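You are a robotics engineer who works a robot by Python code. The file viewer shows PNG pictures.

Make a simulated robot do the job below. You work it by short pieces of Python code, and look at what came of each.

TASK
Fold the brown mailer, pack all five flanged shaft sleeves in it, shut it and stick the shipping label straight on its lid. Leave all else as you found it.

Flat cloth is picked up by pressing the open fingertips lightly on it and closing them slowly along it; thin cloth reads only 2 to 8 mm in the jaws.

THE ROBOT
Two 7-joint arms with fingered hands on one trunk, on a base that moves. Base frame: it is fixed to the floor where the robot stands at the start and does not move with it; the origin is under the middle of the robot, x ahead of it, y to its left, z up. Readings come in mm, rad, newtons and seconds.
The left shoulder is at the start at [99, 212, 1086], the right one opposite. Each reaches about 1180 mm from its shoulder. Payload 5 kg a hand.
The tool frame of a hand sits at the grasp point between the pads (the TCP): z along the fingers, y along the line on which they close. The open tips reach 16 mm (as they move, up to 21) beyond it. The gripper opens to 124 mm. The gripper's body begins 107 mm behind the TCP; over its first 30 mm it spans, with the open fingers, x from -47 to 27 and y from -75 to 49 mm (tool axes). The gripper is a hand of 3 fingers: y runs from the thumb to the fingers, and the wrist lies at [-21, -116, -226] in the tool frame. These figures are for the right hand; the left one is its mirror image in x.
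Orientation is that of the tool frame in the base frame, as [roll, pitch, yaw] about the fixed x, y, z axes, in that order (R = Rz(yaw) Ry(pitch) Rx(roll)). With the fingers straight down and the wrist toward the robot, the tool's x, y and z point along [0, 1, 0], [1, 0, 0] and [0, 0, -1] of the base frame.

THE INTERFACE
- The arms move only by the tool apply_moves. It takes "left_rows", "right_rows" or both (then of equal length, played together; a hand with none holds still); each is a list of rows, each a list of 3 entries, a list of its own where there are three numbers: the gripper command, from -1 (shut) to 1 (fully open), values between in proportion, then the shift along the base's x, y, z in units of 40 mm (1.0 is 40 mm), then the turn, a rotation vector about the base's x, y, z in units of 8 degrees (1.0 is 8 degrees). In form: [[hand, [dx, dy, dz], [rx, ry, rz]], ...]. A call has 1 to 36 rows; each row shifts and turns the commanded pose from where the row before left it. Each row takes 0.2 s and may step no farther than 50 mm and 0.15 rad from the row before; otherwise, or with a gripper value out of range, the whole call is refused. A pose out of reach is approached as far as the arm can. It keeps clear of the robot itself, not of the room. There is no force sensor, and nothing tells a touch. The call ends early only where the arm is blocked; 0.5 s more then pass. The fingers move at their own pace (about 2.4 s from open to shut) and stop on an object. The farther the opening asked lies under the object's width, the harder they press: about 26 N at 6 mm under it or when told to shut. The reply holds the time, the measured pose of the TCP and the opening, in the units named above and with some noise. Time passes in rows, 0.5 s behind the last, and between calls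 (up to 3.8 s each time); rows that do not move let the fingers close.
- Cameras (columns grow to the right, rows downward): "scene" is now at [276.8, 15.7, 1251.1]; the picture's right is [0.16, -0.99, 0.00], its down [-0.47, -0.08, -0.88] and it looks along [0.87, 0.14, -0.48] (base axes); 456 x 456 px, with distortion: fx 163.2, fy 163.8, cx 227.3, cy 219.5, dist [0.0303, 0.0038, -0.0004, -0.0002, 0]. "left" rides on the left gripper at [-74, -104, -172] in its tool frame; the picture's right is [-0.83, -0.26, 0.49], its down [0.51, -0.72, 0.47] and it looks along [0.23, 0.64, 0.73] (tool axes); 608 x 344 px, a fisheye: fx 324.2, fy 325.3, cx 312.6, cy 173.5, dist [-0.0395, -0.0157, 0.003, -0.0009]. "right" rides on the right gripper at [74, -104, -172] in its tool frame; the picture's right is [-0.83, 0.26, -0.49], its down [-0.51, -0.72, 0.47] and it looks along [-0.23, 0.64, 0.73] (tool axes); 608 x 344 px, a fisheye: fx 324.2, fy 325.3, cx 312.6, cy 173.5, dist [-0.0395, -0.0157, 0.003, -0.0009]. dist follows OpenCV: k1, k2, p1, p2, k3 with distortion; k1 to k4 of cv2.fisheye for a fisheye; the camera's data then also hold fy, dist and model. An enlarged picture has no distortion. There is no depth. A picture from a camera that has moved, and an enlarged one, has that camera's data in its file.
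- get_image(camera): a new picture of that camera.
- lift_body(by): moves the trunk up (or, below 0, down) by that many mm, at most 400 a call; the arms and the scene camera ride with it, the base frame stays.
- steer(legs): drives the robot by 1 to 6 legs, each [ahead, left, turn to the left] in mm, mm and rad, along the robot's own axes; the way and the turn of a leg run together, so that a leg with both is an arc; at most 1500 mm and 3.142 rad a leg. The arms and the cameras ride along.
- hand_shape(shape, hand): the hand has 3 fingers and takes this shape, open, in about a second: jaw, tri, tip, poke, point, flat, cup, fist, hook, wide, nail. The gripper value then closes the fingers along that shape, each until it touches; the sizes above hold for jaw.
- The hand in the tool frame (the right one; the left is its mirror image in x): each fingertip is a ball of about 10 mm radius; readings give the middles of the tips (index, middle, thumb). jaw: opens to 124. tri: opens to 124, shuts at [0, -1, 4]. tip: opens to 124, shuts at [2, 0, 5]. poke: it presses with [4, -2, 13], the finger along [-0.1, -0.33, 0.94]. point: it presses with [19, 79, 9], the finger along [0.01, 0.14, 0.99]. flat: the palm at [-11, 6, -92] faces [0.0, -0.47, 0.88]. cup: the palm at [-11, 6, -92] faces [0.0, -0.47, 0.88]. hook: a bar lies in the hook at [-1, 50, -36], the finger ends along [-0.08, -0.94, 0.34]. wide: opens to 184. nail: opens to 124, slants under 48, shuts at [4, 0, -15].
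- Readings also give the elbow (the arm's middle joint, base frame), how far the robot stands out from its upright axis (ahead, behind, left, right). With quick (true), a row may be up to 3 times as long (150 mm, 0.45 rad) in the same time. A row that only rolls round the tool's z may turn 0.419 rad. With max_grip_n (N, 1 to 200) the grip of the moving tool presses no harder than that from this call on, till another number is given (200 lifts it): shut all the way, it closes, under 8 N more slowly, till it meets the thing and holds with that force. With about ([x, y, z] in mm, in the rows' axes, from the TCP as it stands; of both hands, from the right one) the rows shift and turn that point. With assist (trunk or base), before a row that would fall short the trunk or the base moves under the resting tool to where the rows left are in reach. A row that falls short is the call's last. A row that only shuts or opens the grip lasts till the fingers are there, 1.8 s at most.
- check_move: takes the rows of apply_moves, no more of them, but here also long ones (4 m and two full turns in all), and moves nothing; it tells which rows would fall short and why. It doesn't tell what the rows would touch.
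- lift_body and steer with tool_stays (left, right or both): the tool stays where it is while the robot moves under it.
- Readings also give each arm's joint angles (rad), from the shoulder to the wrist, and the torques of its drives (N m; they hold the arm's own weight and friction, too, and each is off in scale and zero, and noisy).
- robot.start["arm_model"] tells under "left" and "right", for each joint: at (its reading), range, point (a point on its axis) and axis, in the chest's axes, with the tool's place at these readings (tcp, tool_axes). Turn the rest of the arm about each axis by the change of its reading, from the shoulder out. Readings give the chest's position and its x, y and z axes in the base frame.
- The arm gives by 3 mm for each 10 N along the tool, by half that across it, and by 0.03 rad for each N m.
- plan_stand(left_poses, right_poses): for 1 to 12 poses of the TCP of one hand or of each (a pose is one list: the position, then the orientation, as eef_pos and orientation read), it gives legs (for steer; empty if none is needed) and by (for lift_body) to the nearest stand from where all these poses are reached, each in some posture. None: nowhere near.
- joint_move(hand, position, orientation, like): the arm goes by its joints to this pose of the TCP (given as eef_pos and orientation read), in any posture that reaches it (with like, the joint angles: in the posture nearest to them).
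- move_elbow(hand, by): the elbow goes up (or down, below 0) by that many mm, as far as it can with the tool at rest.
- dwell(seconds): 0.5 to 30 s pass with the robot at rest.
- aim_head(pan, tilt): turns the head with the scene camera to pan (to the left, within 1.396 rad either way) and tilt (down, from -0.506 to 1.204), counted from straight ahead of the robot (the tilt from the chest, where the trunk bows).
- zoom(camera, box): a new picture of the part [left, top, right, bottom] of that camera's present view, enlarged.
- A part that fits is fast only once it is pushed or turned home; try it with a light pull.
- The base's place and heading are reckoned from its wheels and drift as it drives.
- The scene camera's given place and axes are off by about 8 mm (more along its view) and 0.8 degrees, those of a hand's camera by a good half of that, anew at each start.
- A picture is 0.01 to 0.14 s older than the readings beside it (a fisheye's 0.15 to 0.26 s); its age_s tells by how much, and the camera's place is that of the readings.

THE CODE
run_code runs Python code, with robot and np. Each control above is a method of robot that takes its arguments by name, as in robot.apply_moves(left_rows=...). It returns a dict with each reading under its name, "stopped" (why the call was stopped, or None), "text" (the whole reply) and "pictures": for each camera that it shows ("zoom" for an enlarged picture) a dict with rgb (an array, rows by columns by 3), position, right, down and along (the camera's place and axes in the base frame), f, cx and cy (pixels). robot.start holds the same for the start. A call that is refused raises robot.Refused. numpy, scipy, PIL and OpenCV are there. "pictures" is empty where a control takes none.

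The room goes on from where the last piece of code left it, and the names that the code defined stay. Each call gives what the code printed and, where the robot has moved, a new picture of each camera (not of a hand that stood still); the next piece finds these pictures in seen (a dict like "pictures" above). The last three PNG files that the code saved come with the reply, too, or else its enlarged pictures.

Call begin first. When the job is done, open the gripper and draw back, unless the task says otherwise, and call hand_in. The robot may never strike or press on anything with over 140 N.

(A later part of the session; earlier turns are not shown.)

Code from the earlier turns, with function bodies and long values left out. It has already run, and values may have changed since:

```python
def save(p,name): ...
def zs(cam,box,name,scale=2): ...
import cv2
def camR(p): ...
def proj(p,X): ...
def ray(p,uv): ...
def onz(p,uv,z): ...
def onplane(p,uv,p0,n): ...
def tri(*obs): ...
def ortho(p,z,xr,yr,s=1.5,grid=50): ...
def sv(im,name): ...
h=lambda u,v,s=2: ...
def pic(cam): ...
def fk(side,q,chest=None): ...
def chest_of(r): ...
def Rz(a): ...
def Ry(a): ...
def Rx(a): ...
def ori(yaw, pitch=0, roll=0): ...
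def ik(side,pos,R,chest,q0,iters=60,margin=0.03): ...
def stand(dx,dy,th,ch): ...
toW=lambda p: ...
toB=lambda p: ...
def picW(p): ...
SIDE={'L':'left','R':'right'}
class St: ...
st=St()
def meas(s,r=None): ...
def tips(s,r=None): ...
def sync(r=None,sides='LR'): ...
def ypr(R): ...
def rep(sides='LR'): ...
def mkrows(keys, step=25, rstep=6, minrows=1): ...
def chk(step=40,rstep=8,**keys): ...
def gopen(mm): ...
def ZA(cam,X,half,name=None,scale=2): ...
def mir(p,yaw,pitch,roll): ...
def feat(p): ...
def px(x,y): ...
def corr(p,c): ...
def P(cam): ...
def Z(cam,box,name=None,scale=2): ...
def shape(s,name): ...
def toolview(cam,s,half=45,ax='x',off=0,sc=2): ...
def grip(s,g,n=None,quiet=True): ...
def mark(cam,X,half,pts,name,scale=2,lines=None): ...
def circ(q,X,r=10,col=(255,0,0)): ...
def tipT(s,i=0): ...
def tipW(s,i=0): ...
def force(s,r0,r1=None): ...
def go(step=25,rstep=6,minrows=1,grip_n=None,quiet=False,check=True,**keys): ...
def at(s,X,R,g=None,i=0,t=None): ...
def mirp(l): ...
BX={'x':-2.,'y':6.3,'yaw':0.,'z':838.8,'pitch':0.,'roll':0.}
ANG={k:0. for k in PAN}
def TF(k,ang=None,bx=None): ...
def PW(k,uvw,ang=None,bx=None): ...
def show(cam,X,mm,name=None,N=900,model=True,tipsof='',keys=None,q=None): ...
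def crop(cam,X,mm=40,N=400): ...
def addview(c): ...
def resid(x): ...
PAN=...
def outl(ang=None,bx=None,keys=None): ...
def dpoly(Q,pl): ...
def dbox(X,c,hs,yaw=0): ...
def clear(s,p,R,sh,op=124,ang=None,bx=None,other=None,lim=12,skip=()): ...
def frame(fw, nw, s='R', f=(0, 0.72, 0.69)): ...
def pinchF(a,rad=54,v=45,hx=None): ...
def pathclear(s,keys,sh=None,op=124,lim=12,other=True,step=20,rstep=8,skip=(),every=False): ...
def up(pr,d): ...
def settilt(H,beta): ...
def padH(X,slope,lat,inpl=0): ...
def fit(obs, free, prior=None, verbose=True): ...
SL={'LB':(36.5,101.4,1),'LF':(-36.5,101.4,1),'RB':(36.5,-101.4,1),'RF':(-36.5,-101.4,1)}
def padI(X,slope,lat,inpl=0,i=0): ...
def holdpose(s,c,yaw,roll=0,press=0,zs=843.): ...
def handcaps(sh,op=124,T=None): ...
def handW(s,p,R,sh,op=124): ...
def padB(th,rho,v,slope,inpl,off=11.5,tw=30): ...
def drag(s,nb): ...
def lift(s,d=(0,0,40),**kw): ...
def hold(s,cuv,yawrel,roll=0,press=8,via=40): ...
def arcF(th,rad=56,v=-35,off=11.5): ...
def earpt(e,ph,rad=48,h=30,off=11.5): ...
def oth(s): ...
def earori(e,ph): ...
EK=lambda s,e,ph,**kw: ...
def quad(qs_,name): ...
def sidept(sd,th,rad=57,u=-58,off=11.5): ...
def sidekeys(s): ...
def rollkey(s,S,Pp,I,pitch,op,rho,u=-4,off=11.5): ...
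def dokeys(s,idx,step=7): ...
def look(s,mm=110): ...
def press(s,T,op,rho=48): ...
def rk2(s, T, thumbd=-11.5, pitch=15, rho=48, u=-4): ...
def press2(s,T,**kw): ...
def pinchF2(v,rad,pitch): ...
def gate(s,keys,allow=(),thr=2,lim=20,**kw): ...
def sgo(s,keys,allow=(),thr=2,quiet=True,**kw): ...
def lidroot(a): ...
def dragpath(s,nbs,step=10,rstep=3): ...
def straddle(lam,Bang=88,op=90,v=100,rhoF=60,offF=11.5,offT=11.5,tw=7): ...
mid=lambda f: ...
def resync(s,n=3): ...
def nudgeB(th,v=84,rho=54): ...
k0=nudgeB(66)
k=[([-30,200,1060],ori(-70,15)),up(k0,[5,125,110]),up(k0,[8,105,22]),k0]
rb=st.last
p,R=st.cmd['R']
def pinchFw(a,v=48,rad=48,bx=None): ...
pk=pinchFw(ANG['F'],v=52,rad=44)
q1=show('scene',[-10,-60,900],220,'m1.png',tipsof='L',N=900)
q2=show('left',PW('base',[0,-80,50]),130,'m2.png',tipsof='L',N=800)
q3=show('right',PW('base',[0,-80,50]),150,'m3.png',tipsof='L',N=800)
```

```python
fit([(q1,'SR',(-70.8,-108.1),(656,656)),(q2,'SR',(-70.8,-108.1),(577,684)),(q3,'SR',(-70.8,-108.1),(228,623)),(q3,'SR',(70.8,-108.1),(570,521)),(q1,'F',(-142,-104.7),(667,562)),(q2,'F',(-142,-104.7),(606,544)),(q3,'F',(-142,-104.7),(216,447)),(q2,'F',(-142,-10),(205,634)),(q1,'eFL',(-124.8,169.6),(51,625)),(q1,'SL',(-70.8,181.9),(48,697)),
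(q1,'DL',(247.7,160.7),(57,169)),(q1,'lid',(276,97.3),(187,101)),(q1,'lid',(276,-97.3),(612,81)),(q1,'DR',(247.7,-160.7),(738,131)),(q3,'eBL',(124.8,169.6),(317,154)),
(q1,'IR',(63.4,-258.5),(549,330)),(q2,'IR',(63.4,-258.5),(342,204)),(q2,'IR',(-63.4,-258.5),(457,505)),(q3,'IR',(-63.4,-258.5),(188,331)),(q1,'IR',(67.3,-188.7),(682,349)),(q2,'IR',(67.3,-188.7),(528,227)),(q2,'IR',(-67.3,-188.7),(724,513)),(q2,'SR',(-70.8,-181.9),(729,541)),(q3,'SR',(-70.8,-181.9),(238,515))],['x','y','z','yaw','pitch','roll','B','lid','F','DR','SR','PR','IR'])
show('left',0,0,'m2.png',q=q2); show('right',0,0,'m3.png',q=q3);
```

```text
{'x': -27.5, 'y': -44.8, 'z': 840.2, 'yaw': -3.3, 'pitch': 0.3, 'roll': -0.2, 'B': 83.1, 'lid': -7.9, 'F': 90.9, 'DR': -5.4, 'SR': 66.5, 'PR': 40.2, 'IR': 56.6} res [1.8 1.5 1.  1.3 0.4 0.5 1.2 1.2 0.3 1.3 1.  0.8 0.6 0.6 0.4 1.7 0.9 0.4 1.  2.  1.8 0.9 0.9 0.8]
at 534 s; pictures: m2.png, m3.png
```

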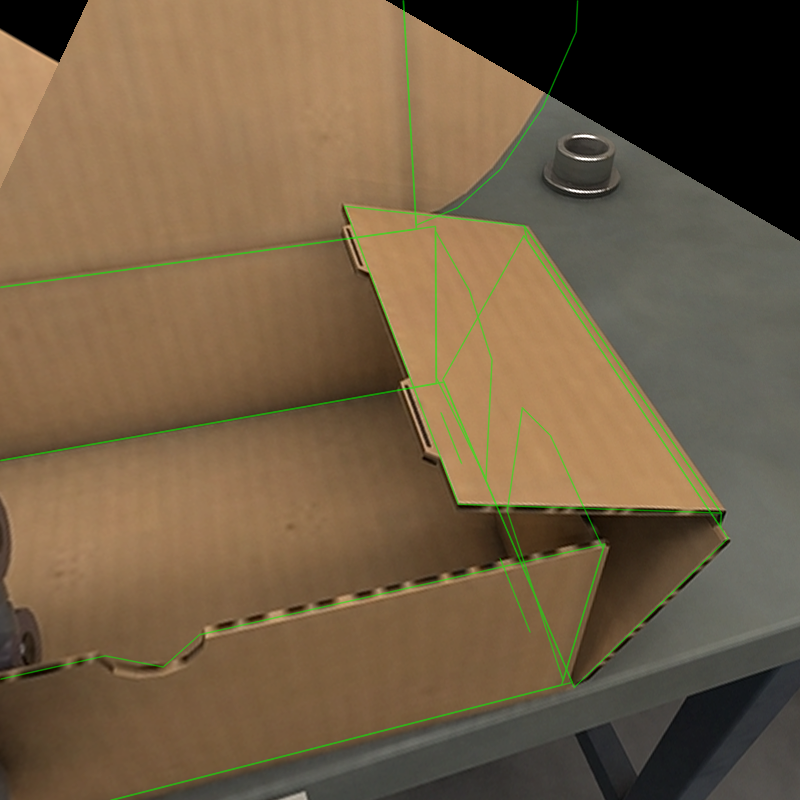

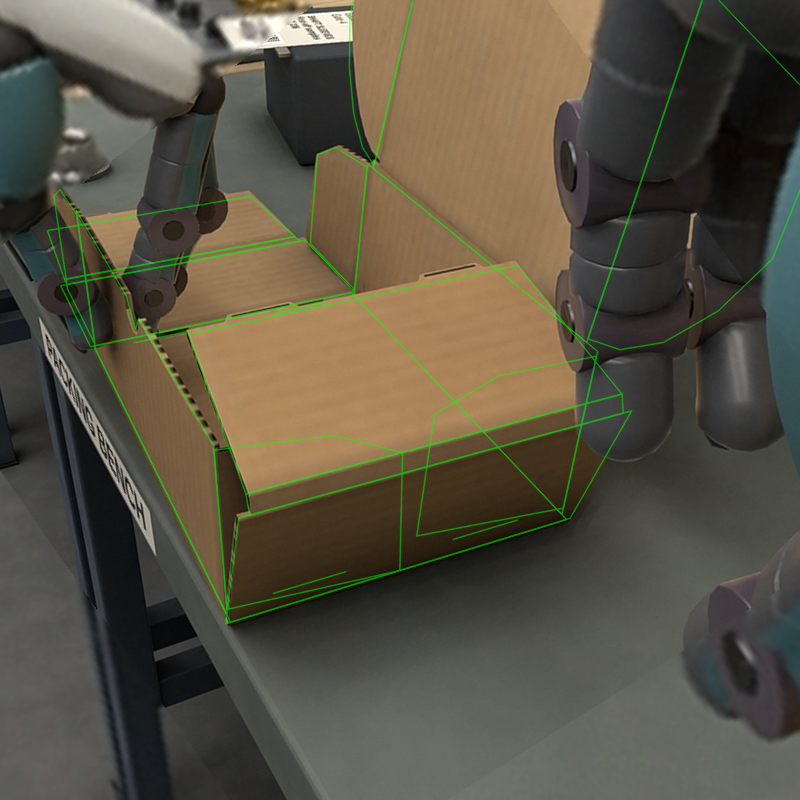

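```python
import inspect, types
names=[k for k,v in globals().items() if isinstance(v,types.FunctionType) and not k.startswith('_')]
print(names)
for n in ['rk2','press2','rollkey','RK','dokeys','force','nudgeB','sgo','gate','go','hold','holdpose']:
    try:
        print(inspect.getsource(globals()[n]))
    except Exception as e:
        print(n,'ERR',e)
print(BX,ANG)
```

```text
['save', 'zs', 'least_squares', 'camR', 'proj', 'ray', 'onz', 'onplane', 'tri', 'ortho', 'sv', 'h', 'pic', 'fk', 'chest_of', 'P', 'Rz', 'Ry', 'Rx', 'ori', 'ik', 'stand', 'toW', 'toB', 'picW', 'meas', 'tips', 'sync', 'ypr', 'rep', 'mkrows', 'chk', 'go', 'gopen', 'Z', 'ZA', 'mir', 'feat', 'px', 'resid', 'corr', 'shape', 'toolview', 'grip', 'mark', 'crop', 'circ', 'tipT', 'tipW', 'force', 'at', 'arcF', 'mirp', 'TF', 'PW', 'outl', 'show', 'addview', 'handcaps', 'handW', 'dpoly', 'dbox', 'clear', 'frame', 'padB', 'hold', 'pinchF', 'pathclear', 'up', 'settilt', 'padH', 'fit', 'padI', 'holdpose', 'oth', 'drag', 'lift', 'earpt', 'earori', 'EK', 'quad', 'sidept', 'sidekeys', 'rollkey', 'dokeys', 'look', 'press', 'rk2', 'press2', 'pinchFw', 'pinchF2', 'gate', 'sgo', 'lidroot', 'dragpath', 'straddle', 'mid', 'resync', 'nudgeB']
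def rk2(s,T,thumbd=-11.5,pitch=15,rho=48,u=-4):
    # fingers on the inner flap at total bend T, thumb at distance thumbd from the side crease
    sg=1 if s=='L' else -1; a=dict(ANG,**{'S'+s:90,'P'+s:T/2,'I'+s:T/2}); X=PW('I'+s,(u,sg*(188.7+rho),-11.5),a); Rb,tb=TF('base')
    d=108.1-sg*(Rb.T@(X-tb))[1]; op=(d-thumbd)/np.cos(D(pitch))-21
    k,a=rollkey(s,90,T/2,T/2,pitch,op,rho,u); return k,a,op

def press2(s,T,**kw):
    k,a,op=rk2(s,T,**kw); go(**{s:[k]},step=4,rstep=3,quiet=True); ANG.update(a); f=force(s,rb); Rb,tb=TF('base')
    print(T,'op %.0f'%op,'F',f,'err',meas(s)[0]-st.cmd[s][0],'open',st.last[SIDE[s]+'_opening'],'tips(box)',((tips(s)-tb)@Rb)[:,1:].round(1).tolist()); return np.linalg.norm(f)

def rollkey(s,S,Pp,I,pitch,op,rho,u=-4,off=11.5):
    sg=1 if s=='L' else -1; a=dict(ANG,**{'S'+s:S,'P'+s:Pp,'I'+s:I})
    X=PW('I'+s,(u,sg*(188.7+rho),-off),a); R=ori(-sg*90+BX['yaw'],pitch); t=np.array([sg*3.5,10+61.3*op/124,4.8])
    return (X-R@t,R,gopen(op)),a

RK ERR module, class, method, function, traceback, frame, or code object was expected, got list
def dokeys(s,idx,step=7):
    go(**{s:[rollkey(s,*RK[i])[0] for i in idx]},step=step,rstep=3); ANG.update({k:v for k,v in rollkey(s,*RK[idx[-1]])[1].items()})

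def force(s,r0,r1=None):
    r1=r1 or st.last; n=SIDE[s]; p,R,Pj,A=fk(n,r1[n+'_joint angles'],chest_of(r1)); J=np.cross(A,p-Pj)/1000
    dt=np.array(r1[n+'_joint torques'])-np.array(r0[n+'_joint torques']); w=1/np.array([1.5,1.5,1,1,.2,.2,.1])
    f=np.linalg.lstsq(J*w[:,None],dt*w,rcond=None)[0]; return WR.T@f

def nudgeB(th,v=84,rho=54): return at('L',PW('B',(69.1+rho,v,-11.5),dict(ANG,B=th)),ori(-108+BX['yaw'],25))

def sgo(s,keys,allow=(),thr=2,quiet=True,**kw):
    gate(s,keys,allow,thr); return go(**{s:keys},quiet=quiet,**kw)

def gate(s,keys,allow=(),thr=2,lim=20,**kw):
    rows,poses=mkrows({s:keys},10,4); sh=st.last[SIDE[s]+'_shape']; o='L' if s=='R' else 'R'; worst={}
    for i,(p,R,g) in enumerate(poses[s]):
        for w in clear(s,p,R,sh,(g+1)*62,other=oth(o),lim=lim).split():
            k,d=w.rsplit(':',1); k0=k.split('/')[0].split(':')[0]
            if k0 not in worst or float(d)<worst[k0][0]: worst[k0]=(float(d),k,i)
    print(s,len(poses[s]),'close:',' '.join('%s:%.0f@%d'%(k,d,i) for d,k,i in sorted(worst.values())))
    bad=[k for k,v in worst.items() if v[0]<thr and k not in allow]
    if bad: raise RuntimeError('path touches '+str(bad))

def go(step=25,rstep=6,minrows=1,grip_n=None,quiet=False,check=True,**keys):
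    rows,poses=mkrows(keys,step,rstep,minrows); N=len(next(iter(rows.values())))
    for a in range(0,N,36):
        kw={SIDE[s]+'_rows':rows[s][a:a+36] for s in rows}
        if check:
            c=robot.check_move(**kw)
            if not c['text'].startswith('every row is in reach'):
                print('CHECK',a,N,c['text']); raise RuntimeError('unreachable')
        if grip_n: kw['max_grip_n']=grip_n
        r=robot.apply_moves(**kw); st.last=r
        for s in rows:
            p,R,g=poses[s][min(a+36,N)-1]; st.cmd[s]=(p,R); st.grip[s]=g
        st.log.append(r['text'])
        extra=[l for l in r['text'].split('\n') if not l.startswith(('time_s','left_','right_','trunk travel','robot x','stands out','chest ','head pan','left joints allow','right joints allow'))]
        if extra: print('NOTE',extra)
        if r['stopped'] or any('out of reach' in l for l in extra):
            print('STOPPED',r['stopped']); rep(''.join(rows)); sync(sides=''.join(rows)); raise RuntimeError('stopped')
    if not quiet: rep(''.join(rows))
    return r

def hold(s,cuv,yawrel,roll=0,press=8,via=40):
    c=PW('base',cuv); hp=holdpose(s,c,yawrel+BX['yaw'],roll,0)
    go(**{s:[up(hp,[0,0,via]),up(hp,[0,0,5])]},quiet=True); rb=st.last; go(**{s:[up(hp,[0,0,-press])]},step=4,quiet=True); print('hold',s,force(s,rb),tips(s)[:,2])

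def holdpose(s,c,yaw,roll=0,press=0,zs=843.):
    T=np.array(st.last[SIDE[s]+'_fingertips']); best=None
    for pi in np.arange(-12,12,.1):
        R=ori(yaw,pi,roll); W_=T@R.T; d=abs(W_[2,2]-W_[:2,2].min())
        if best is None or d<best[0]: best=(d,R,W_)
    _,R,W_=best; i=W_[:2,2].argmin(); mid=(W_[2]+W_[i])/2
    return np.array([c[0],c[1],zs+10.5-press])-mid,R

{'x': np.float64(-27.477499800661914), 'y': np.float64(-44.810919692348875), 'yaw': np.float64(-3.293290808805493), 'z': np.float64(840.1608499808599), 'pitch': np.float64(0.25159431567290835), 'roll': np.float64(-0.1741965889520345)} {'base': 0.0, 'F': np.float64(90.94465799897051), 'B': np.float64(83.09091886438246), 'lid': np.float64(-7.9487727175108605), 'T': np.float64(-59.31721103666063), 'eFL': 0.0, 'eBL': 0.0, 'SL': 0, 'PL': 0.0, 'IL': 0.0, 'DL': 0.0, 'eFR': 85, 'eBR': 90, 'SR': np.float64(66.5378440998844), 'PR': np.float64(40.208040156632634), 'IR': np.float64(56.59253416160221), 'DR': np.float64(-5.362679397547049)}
at 534 s; pictures: none, as the robot has not moved
```

```python
BX.update(z=841.7,pitch=0,roll=0)
for c in ['scene','left','right']:
    p=P(c); sv(cv2.resize(np.asarray(p['rgb']).astype('uint8'),None,fx=2,fy=2,interpolation=cv2.INTER_CUBIC),'c_'+c+'.png' if False else 'c_'+c)
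rep()
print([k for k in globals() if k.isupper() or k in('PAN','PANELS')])
```

```text
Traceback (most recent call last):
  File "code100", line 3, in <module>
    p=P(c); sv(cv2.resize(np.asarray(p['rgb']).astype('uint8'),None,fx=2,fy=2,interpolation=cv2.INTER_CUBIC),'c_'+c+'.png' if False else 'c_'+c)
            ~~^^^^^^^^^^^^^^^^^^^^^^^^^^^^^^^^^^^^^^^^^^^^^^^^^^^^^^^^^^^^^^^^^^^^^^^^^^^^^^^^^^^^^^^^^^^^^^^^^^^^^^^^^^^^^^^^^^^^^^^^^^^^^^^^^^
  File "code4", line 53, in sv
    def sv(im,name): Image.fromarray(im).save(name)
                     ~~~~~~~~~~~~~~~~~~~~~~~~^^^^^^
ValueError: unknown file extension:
at 534 s; pictures: none, as the robot has not moved
```

```python
for c in ['scene','left','right']:
    p=P(c); sv(cv2.resize(np.asarray(p['rgb']).astype('uint8'),None,fx=2,fy=2,interpolation=cv2.INTER_CUBIC),'c_'+c+'.png')
rep()
for k,v in PAN.items(): print(k,v)
```

```text
L jaw p [-90.3  10.7 888. ] ypr [ 2.2 -2.1  0.2] err [1.1 1.1 2.3] rerr [0.2 0.1 0.2] open 0.0 elb [-236.9  461.2 1181.4]
   q [1.96, 0.61, -1.73, 2.15, 0.76, -1.48, 1.67] tau [38.39, -0.08, 13.64, 3.12, -0.84, 0.15, 0.29]
R jaw p [ -67.8 -326.6 1000.7] ypr [69.6 20.1  0.1] err [-0.3  0.2  0.2] rerr [-0.  -0.1 -0.2] open 31.0 elb [-526.9 -662.1 1125.1]
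   q [1.13, 1.29, -0.6, 1.84, 2.14, -1.02, -0.97] tau [25.83, 26.94, 18.52, 4.1, 1.02, 0.73, 0.17]
base (None, None, None, [(-69.1049, -108.13), (69.1049, -108.13), (69.1049, 108.13), (-69.1049, 108.13)])
F ('base', (-69.1049, 0.0), (0, 1), [(-69.1049, 104.6895), (-142.0435, 104.6895), (-142.0435, 9.83), (-132.2135, 0.0), (-142.0435, -9.83), (-142.0435, -104.6895), (-69.1049, -104.6895)])
B ('base', (69.1049, 0.0), (0, -1), [(69.1049, 104.6895), (142.0435, 104.6895), (142.0435, -104.6895), (69.1049, -104.6895)])
lid ('B', (142.0435, 0.0), (0, -1), [(142.0435, 97.317), (276.223, 97.317), (276.223, -97.317), (142.0435, -97.317)])
T ('lid', (276.223, 0.0), (0, -1), [(276.223, 91.9105), (326.356, 91.9105), (339.135, 86.504), (344.05, 73.725), (344.05, -73.725), (339.135, -86.504), (326.356, -91.9105), (276.223, -91.9105)])
eFL ('F', (0.0, 104.6895), (1, 0), [(-72.2505, 104.6895), (-72.2505, 169.5675), (-124.841, 169.5675), (-137.1285, 145.484), (-140.0775, 104.6895)])
eBL ('B', (0.0, 104.6895), (1, 0), [(72.2505, 104.6895), (72.2505, 169.5675), (124.841, 169.5675), (137.1285, 145.484), (140.0775, 104.6895)])
SL ('base', (0.0, 108.13), (1, 0), [(-70.776, 108.13), (-70.776, 181.855), (70.776, 181.855), (70.776, 108.13)])
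PL ('SL', (0.0, 181.855), (1, 0), [(-67.3355, 181.855), (-67.3355, 188.736), (67.3355, 188.736), (67.3355, 181.855)])
IL ('PL', (0.0, 188.736), (1, 0), [(-67.3355, 188.736), (-63.4035, 258.529), (63.4035, 258.529), (67.3355, 188.736)])
DL ('lid', (0.0, 97.317), (1, 0), [(143.518, 97.317), (147.45, 114.02799999999999), (159.246, 131.722), (178.906, 148.433), (202.498, 160.7205), (247.716, 160.7205), (270.325, 97.317)])
eFR ('F', (0.0, -104.6895), (-1, 0), [(-72.2505, -104.6895), (-72.2505, -169.5675), (-124.841, -169.5675), (-137.1285, -145.484), (-140.0775, -104.6895)])
eBR ('B', (0.0, -104.6895), (-1, 0), [(72.2505, -104.6895), (72.2505, -169.5675), (124.841, -169.5675), (137.1285, -145.484), (140.0775, -104.6895)])
SR ('base', (0.0, -108.13), (-1, 0), [(-70.776, -108.13), (-70.776, -181.855), (70.776, -181.855), (70.776, -108.13)])
PR ('SR', (0.0, -181.855), (-1, 0), [(-67.3355, -181.855), (-67.3355, -188.736), (67.3355, -188.736), (67.3355, -181.855)])
IR ('PR', (0.0, -188.736), (-1, 0), [(-67.3355, -188.736), (-63.4035, -258.529), (63.4035, -258.529), (67.3355, -188.736)])
DR ('lid', (0.0, -97.317), (-1, 0), [(143.518, -97.317), (147.45, -114.02799999999999), (159.246, -131.722), (178.906, -148.433), (202.498, -160.7205), (247.716, -160.7205), (270.325, -97.317)])
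at 534 s; pictures: c_scene.png, c_left.png, c_right.png
```

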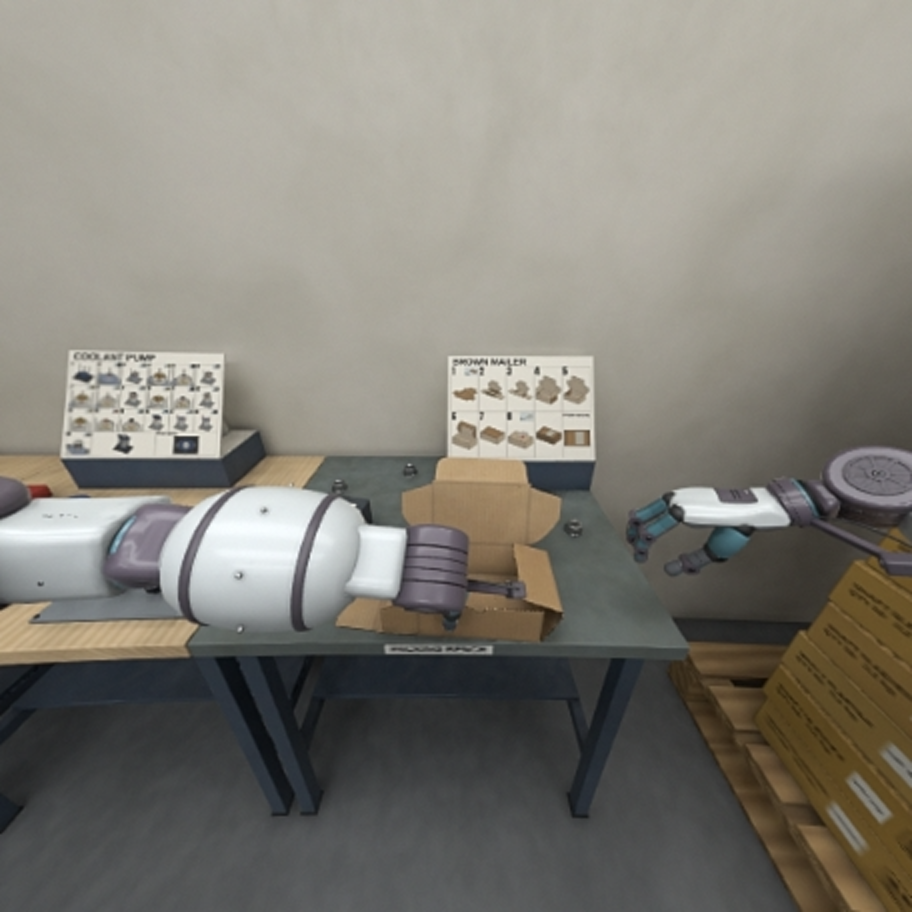

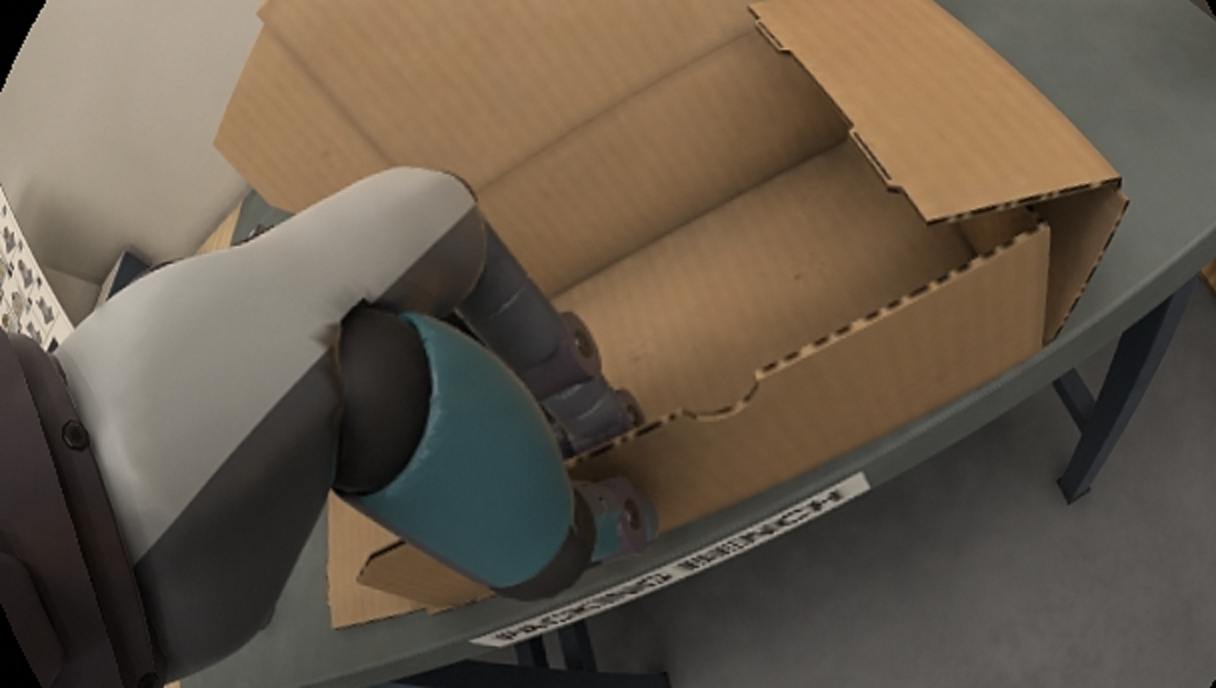

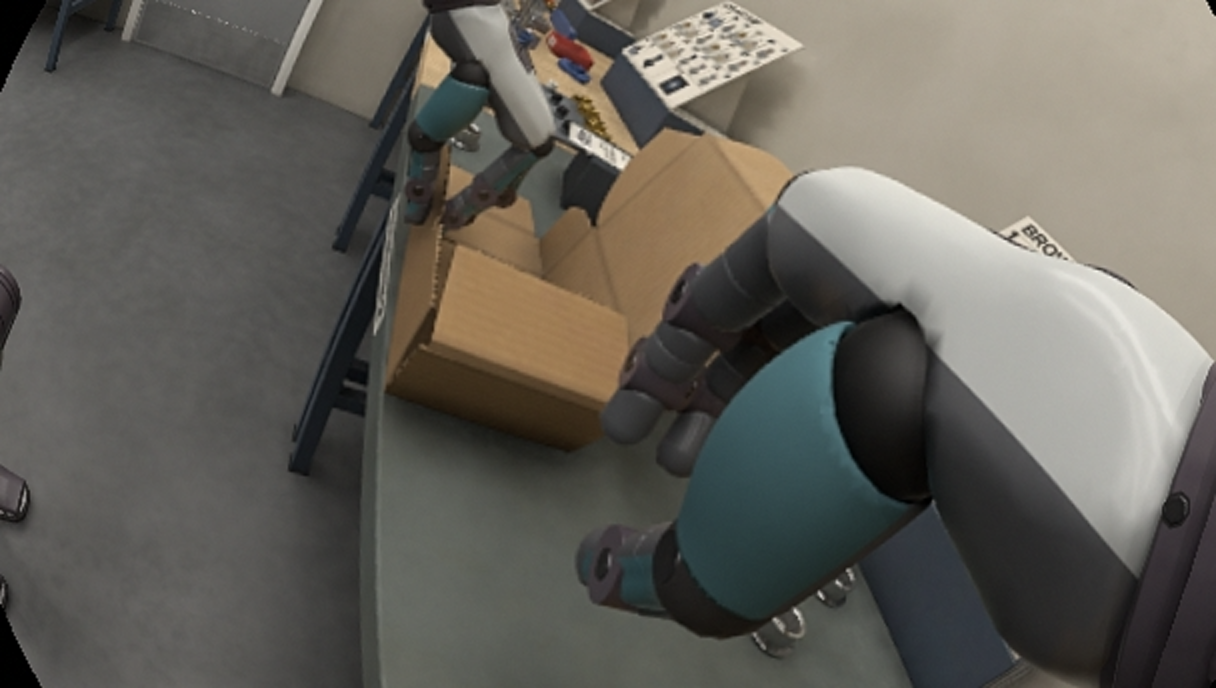

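```python
c=PW('base',[0,-90,50])
q1=show('left',c,120,N=700); q2=show('right',c,120,N=700); q3=show('scene',c,120,N=700); q4=show('left',PW('base',[-60,-105,60]),45,N=700)
quad([q1,q2,q3,q4],'a.png')
for T in (100,115,130,150,165,180):
    k,a,op=rk2('R',T,thumbd=-9.5); print(T,k[0].round(1),round(op,1),clear('R',k[0],k[1],'jaw',op,a,other=oth('L'),lim=15))
```

```text
100 [ -39.9 -130.4  919.1] 45.2 SR/th2:-3 eFR/th2:-1 IR/mi2:-0 PR/th2:0 eBR/th2:11
115 [ -39.9 -130.6  905.6] 44.8 eFR/th2:-5 SR/th2:-3 IR/mi2:0 PR/th1:7 eBR/th2:10
130 [ -40.  -132.4  893.1] 41.0 eFR/th2:-5 SR/th2:-3 IR/ix2:-0 eBR/th2:8 PR/th1:12
150 [ -40.3 -137.4  879.5] 30.8 eFR/th2:-4 SR/th2:-2 IR/mi2:-0 eBR/th2:7
165 [ -40.6 -142.6  872.4] 20.2 eFR/th2:-4 SR/th2:-3 IR/ix2:-0 eBR/th2:7 base/th2:12 table/th2:13
180 [ -41.  -148.6  868.5] 7.8 eFR/th2:-4 SR/th2:-2 IR/ix2:0 eBR/mi2:4 base/th2:9 table/th2:10 PR/ix0:15
at 534 s; pictures: a.png
```

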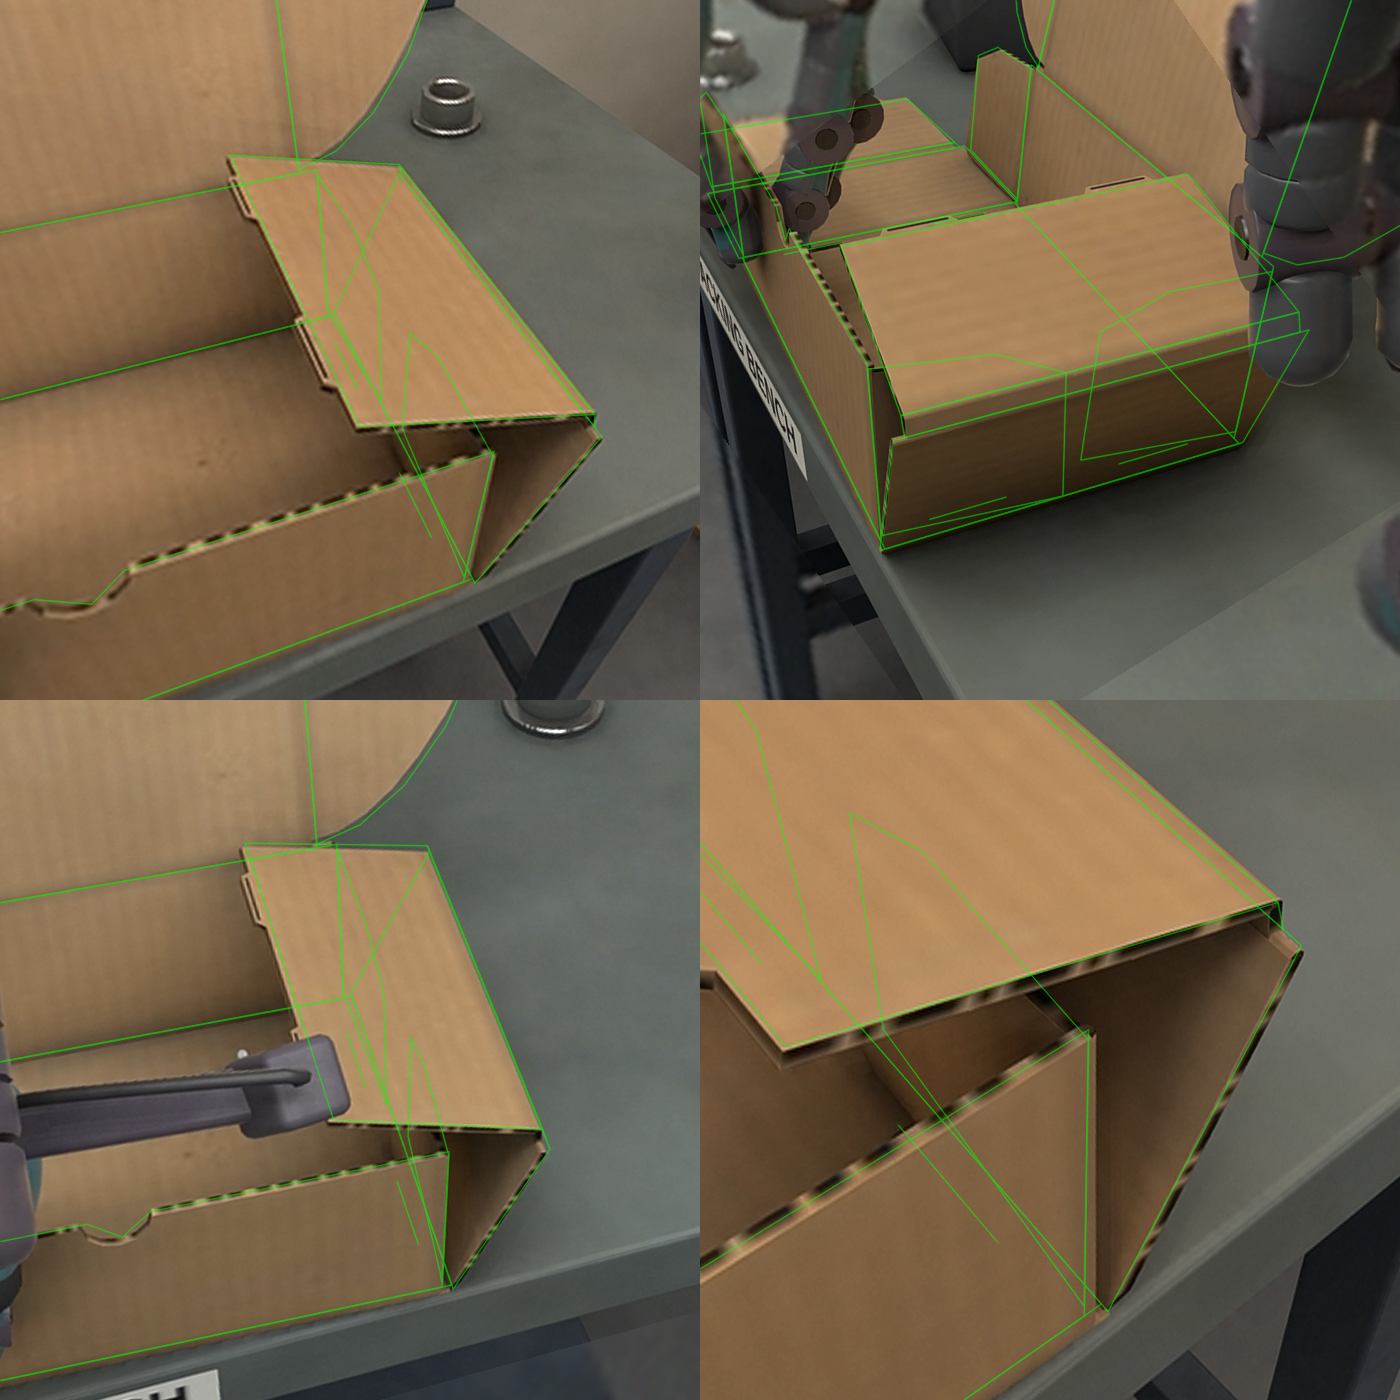

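```python
def ovl(q,items,name=None,gain=1.0):
    im=np.clip(q['rgb']*gain,0,255).astype('uint8').copy(); cols=[(0,255,0),(0,200,255),(255,255,0),(255,0,255),(255,0,0)]
    for (keys,a),c in zip(items,cols):
        for l in outl(ang=dict(ANG,**a),keys=keys):
            uv=proj(q,l); cv2.polylines(im,[np.round(uv*8).astype('int32')],False,c,1,cv2.LINE_AA,3)
    if name: sv(im,name)
    return im
qa=crop('left',PW('base',[-55,-98,50]),30,700)
qb=crop('scene',PW('base',[-55,-98,50]),40,700)
it=[(['eFR'],{'eFR':e}) for e in (85,90,95,100)]
sv(np.vstack([np.hstack([np.clip(q['rgb']*1.6,0,255).astype('uint8'),ovl(q,it,gain=1.6)]) for q in (qa,qb)]),'a.png')
```

```text
at 534 s; pictures: a.png
```

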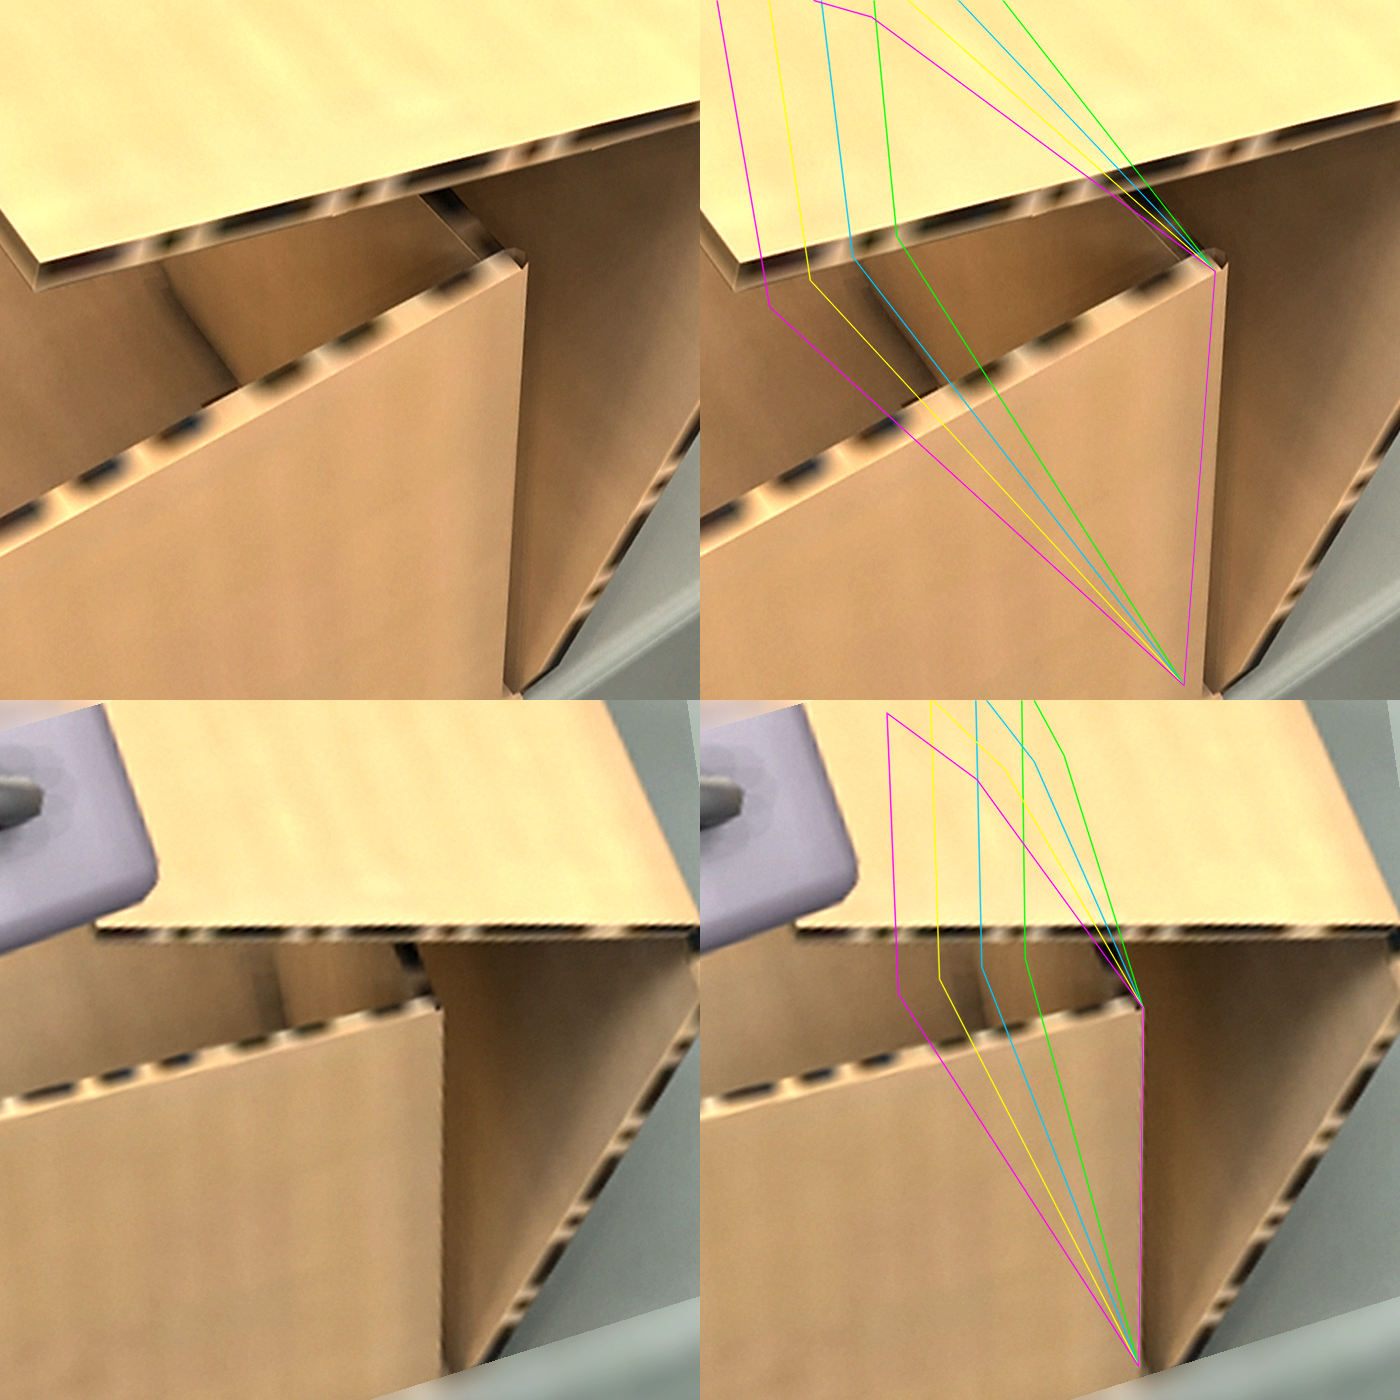

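```python
def key3(s,S,T,op,pitch,pre=0,hov=0,u=-4,Pf=0.5):
    sg=1 if s=='L' else -1; a=dict(ANG,**{'S'+s:S,'P'+s:T*Pf,'I'+s:T*(1-Pf)}); R=ori(-sg*90+BX['yaw'],pitch)
    tf=np.array([sg*3.5,10+61.3*op/124,4.8]); tt=np.array([0,-11-61*op/124,3.]); d=R@(tf-tt)
    F=lambda r:PW('I'+s,(u,sg*(188.7+r),-11.5-hov),a); Tt=lambda h_:PW('S'+s,(u,sg*(108.1+h_),-11.5+pre),a)
    A=np.c_[F(1)-F(0),-(Tt(1)-Tt(0))]; x=np.linalg.lstsq(A,d-F(0)+Tt(0),rcond=None)[0]
    return (F(x[0])-R@tf,R,gopen(op)),a,x
plan=[(66,97,40,38,-4,4),(66,97,40,38,0,0),(78,98,40,30,0,0),(90,100,40,22,0,0),(90,108,40,18,2,0),(90,116,40,14,2,0),(90,124,40,10,2,0),(90,132,40,8,2,0),(90,140,40,6,2,0),(90,146,40,5,2,0),(90,150,30,5,2,0),(90,160,22,5,2,0),(90,170,14,5,2,0),(90,180,8,5,2,0)]
for pl in plan:
    k,a,x=key3('R',*pl); print(pl,k[0].round(1),'rho,h',x.round(1),clear('R',k[0],k[1],'jaw',pl[2],a,other=oth('L'),lim=10))
K=[key3('R',*pl)[0] for pl in plan]
chk(R=[up(K[0],[0,-30,40])]+K)
```

```text
(66, 97, 40, 38, -4, 4) [ -42.5 -175.2  926.4] rho,h [36.9 76.3] SR/th2:4 PR/th2:4 IR/mi2:4
(66, 97, 40, 38, 0, 0) [ -42.2 -169.7  923.8] rho,h [41.4 71.8] SR/th2:-1 PR/th2:-0 IR/mi2:-0
(78, 98, 40, 30, 0, 0) [ -41.2 -152.5  922.9] rho,h [40.2 67.1] SR/th2:-1 IR/mi2:-0 PR/th2:1
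(90, 100, 40, 22, 0, 0) [ -40.3 -136.5  917.8] rho,h [38.6 61.8] eFR/th2:-1 SR/th2:-1 IR/mi2:-0 PR/th2:5
(90, 108, 40, 18, 2, 0) [ -40.1 -133.6  913. ] rho,h [41.5 59. ] eFR/th2:-4 SR/th2:-3 IR/mi2:-0 PR/th2:5
(90, 116, 40, 14, 2, 0) [ -40.1 -132.8  908. ] rho,h [43.1 56. ] eFR/th2:-4 SR/th2:-3 IR/mi2:-0 PR/th2:6
(90, 124, 40, 10, 2, 0) [ -40.  -132.2  902.2] rho,h [45.7 52.3] eFR/th2:-4 SR/th2:-3 IR/mi2:0 PR/th1:6 eBR/th2:10
(90, 132, 40, 8, 2, 0) [ -40.  -131.9  894.4] rho,h [49.3 45.5] eFR/th2:-4 SR/th2:-3 IR/ix2:0 PR/th1:7 eBR/th2:9
(90, 140, 40, 6, 2, 0) [ -40.  -131.7  884.5] rho,h [55.3 36.6] eFR/th2:-4 SR/th2:-3 IR/ix2:-0 eBR/th2:8 PR/th1:8
(90, 146, 40, 5, 2, 0) [ -40.  -131.6  874.5] rho,h [62.2 27.2] eFR/th2:-4 SR/th2:-3 IR/ix2:-0 eBR/th2:7
(90, 150, 30, 5, 2, 0) [ -40.3 -136.5  883.2] rho,h [48.9 36.3] eFR/th2:-4 SR/th2:-2 IR/mi2:0 eBR/th2:8
(90, 160, 22, 5, 2, 0) [ -40.5 -140.4  880.6] rho,h [45.7 34.1] eFR/th2:-4 SR/th2:-3 IR/ix2:-0 eBR/th2:8
(90, 170, 14, 5, 2, 0) [ -40.7 -144.3  880.8] rho,h [41.2 34.5] eFR/th2:-4 SR/th2:-3 IR/ix2:-0 eBR/th2:8
(90, 180, 8, 5, 2, 0) [ -40.9 -148.3  882.5] rho,h [36.5 36.5] eFR/th2:-3 SR/th2:-2 IR/ix2:-0 eBR/mi2:4
every row is in reach
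right fingertips at the last pose, as now bent (base frame): [[781.0, -141.0, 878.0], [806.0, -137.0, 879.0], [800.0, -189.0, 875.0]]
at 534 s; pictures: scene
```

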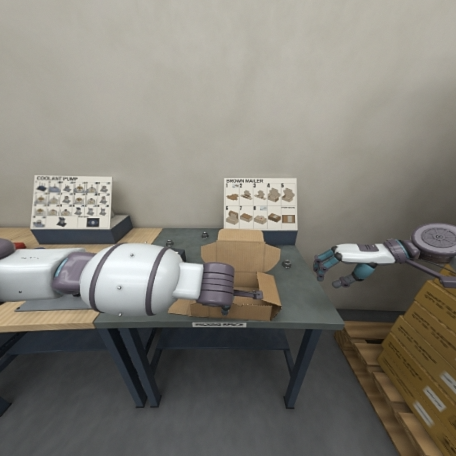

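```python
grip('R',gopen(44),n=25,quiet=False)
plan=[(66,97,44,45,-6,5),(66,97,44,45,0,0),(78,98,44,35,0,0),(90,100,44,25,0,0)]
K=[key3('R',*pl)[0] for pl in plan]; print([key3('R',*pl)[2].round(0) for pl in plan])
sgo('R',[up(K[0],[0,-35,35]),K[0]])
rb=st.last; rbL=st.last
sgo('R',K[1:],allow=('SR','PR','IR','eFR','eBR'),step=6,rstep=3); ANG.update(key3('R',*plan[-1])[1]); ANG['eFR']=90
print(force('L',rbL)); rep()
def look2(sd='R',name='a.png'):
    sg=1 if sd=='L' else -1; o='left' if sd=='R' else 'right'; c=PW('base',[0,sg*90,50])
    qs=[show(o,c,110,N=700,tipsof=sd),show(SIDE[sd],c,100,N=700,tipsof=sd),show('scene',c,110,N=700,tipsof=sd),show(o,PW('base',[-62,sg*102,62]),30,N=700)]
    quad(qs,name); return qs
qs=look2()
```

```text
42.6 [[9.4, 31.6, 4.4], [-16.2, 31.1, 4.0], [0.0, -31.6, 4.5]] None
[array([36., 69.]), array([43., 63.]), array([42., 60.]), array([41., 57.])]
R 18 close: IR/ix2:5@17 SR/th2:5@17 PR/th2:6@17
R 7 close: IR/th1:-12@6 PR/th1:-12@5 SR/th2:-11@4 eFR/th2:-4@6 eBR/th2:10@6
[-0.4 -0.5  1.3]
L jaw p [-90.4  10.7 887.9] ypr [ 2.1 -2.1  0.3] err [1.  1.1 2.2] rerr [0.3 0.1 0.1] open 0.0 elb [-236.8  462.3 1186.1]
   q [1.96, 0.6, -1.74, 2.15, 0.77, -1.48, 1.68] tau [39.23, 0.25, 14.1, 4.27, -0.98, 0.68, 0.31]
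R jaw p [ -40.5 -137.3  915. ] ypr [86.8 24.8 -0.2] err [-0.3 -1.8  0. ] rerr [-0.2 -0.2  0.1] open 44.4 elb [-406.7 -564.8 1021.5]
   q [1.25, 0.91, -0.8, 1.74, 2.02, -1.07, -1.07] tau [32.3, 16.34, 17.31, 6.45, 1.35, 0.91, 0.0]
at 539 s; pictures: scene, right, a.png
```

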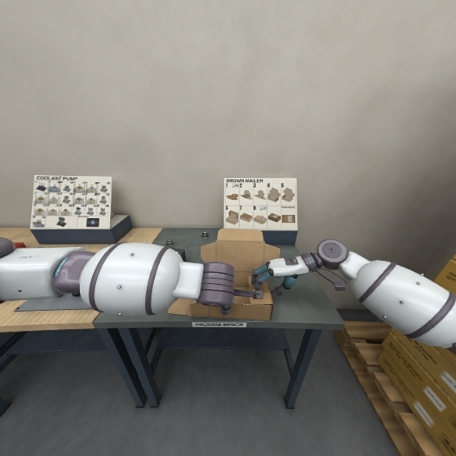

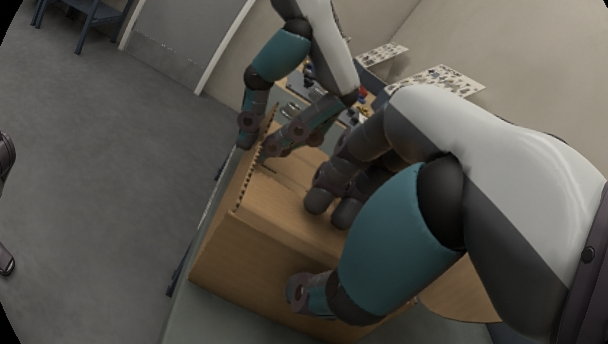

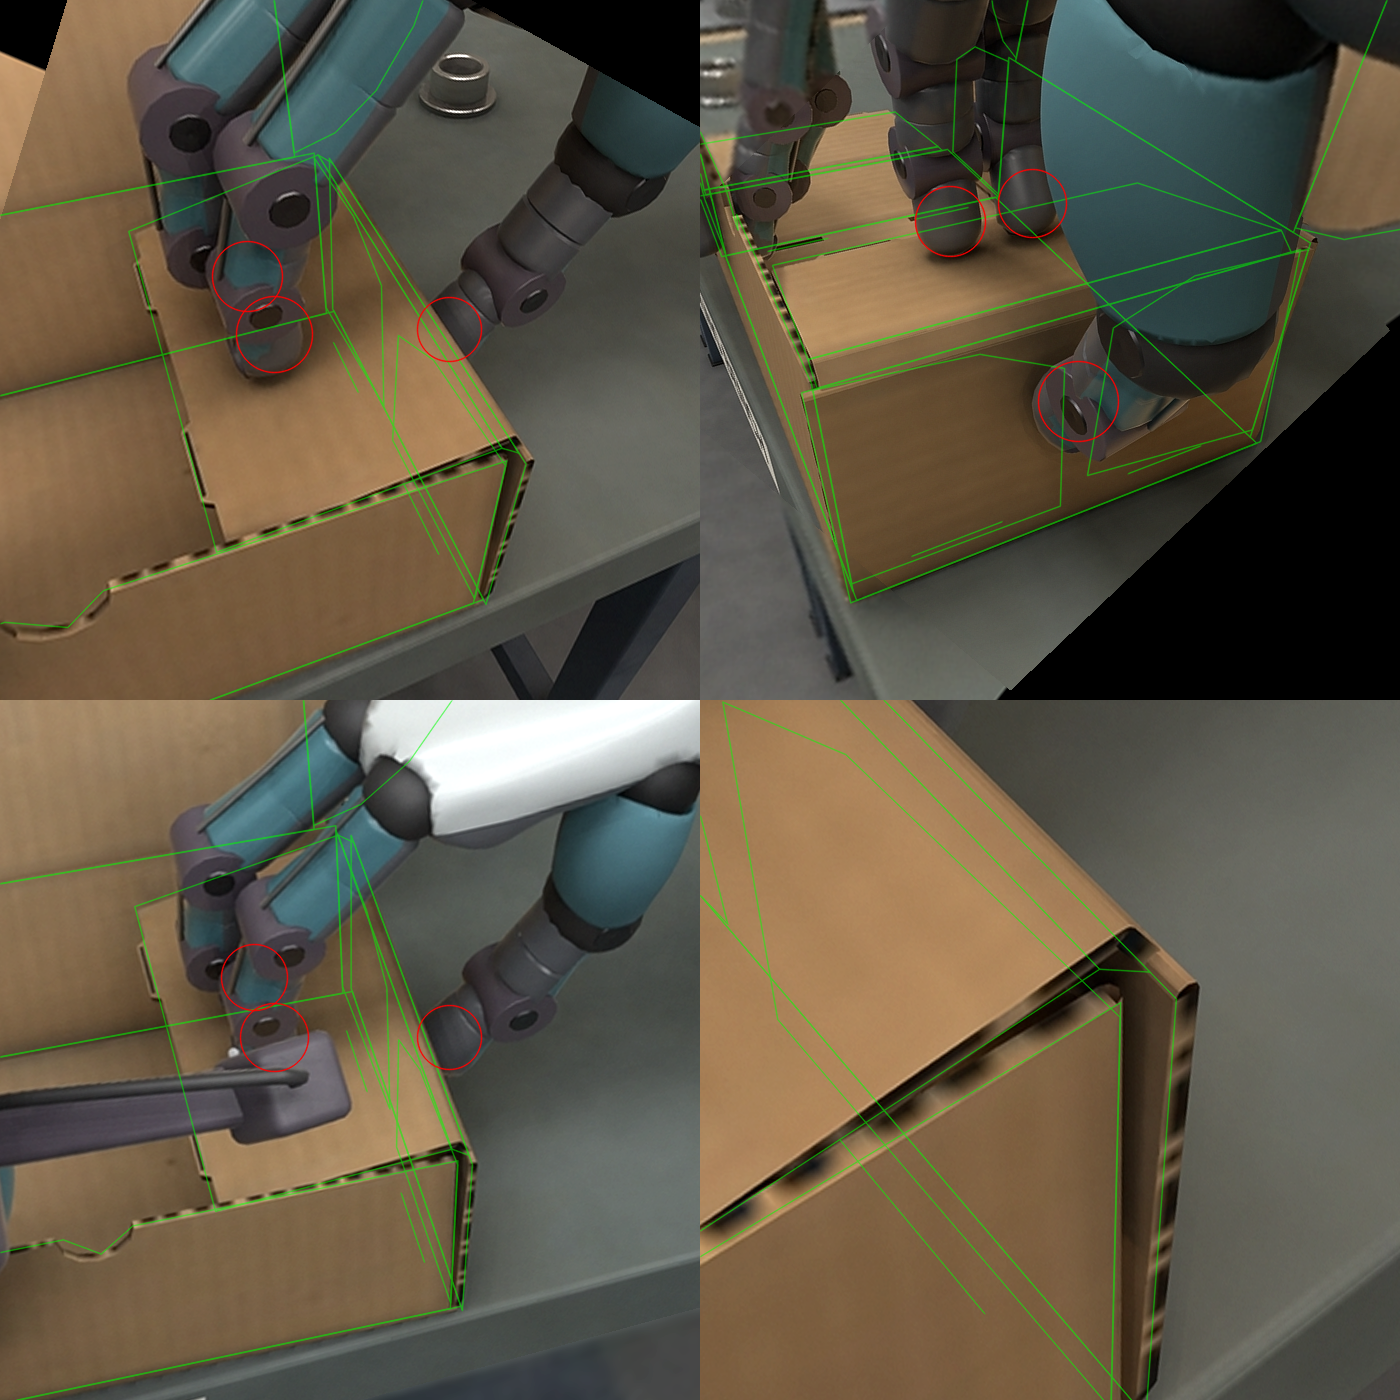

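```python
def step3(s,*pl,**kw):
    k,a,x=key3(s,*pl,**kw); go(**{s:[k]},step=4,rstep=3,quiet=True); ANG.update(a); f=force(s,rb); o='L' if s=='R' else 'R'; Rb,tb=TF('base')
    print(pl,'F',f.round(1),'Fo',force(o,rb).round(1),'err',(meas(s)[0]-st.cmd[s][0]).round(1),'op',st.last[SIDE[s]+'_opening'],'tips',((tips(s)-tb)@Rb)[:,1:].round(1).tolist()); return np.linalg.norm(f)
rb=st.last
for pl in [(90,107,44,20,3.5),(90,114,44,15,3.5),(90,121,44,11,3.5)]:
    if step3('R',*pl)>13: break
qs=look2()
```

```text
(90, 107, 44, 20, 3.5) F [-0.   1.  -0.8] Fo [0.6 0.2 0.3] err [-0.1 -0.7 -0.1] op 44.8 tips [[-56.0, 75.3], [-55.4, 75.2], [-117.1, 53.9]]
(90, 114, 44, 15, 3.5) F [-0.2  1.1 -0. ] Fo [-0.3  0.4  1.8] err [ 0.8 -1.4 -0.8] op 43.2 tips [[-55.1, 67.7], [-54.8, 67.3], [-118.3, 51.6]]
(90, 121, 44, 11, 3.5) F [ 1.   0.8 -0.9] Fo [ 0.8  0.1 -0.8] err [ 0.7 -1.1  0.5] op 43.9 tips [[-53.9, 61.5], [-54.8, 61.5], [-118.0, 49.8]]
at 542 s; pictures: scene, right, a.png
```

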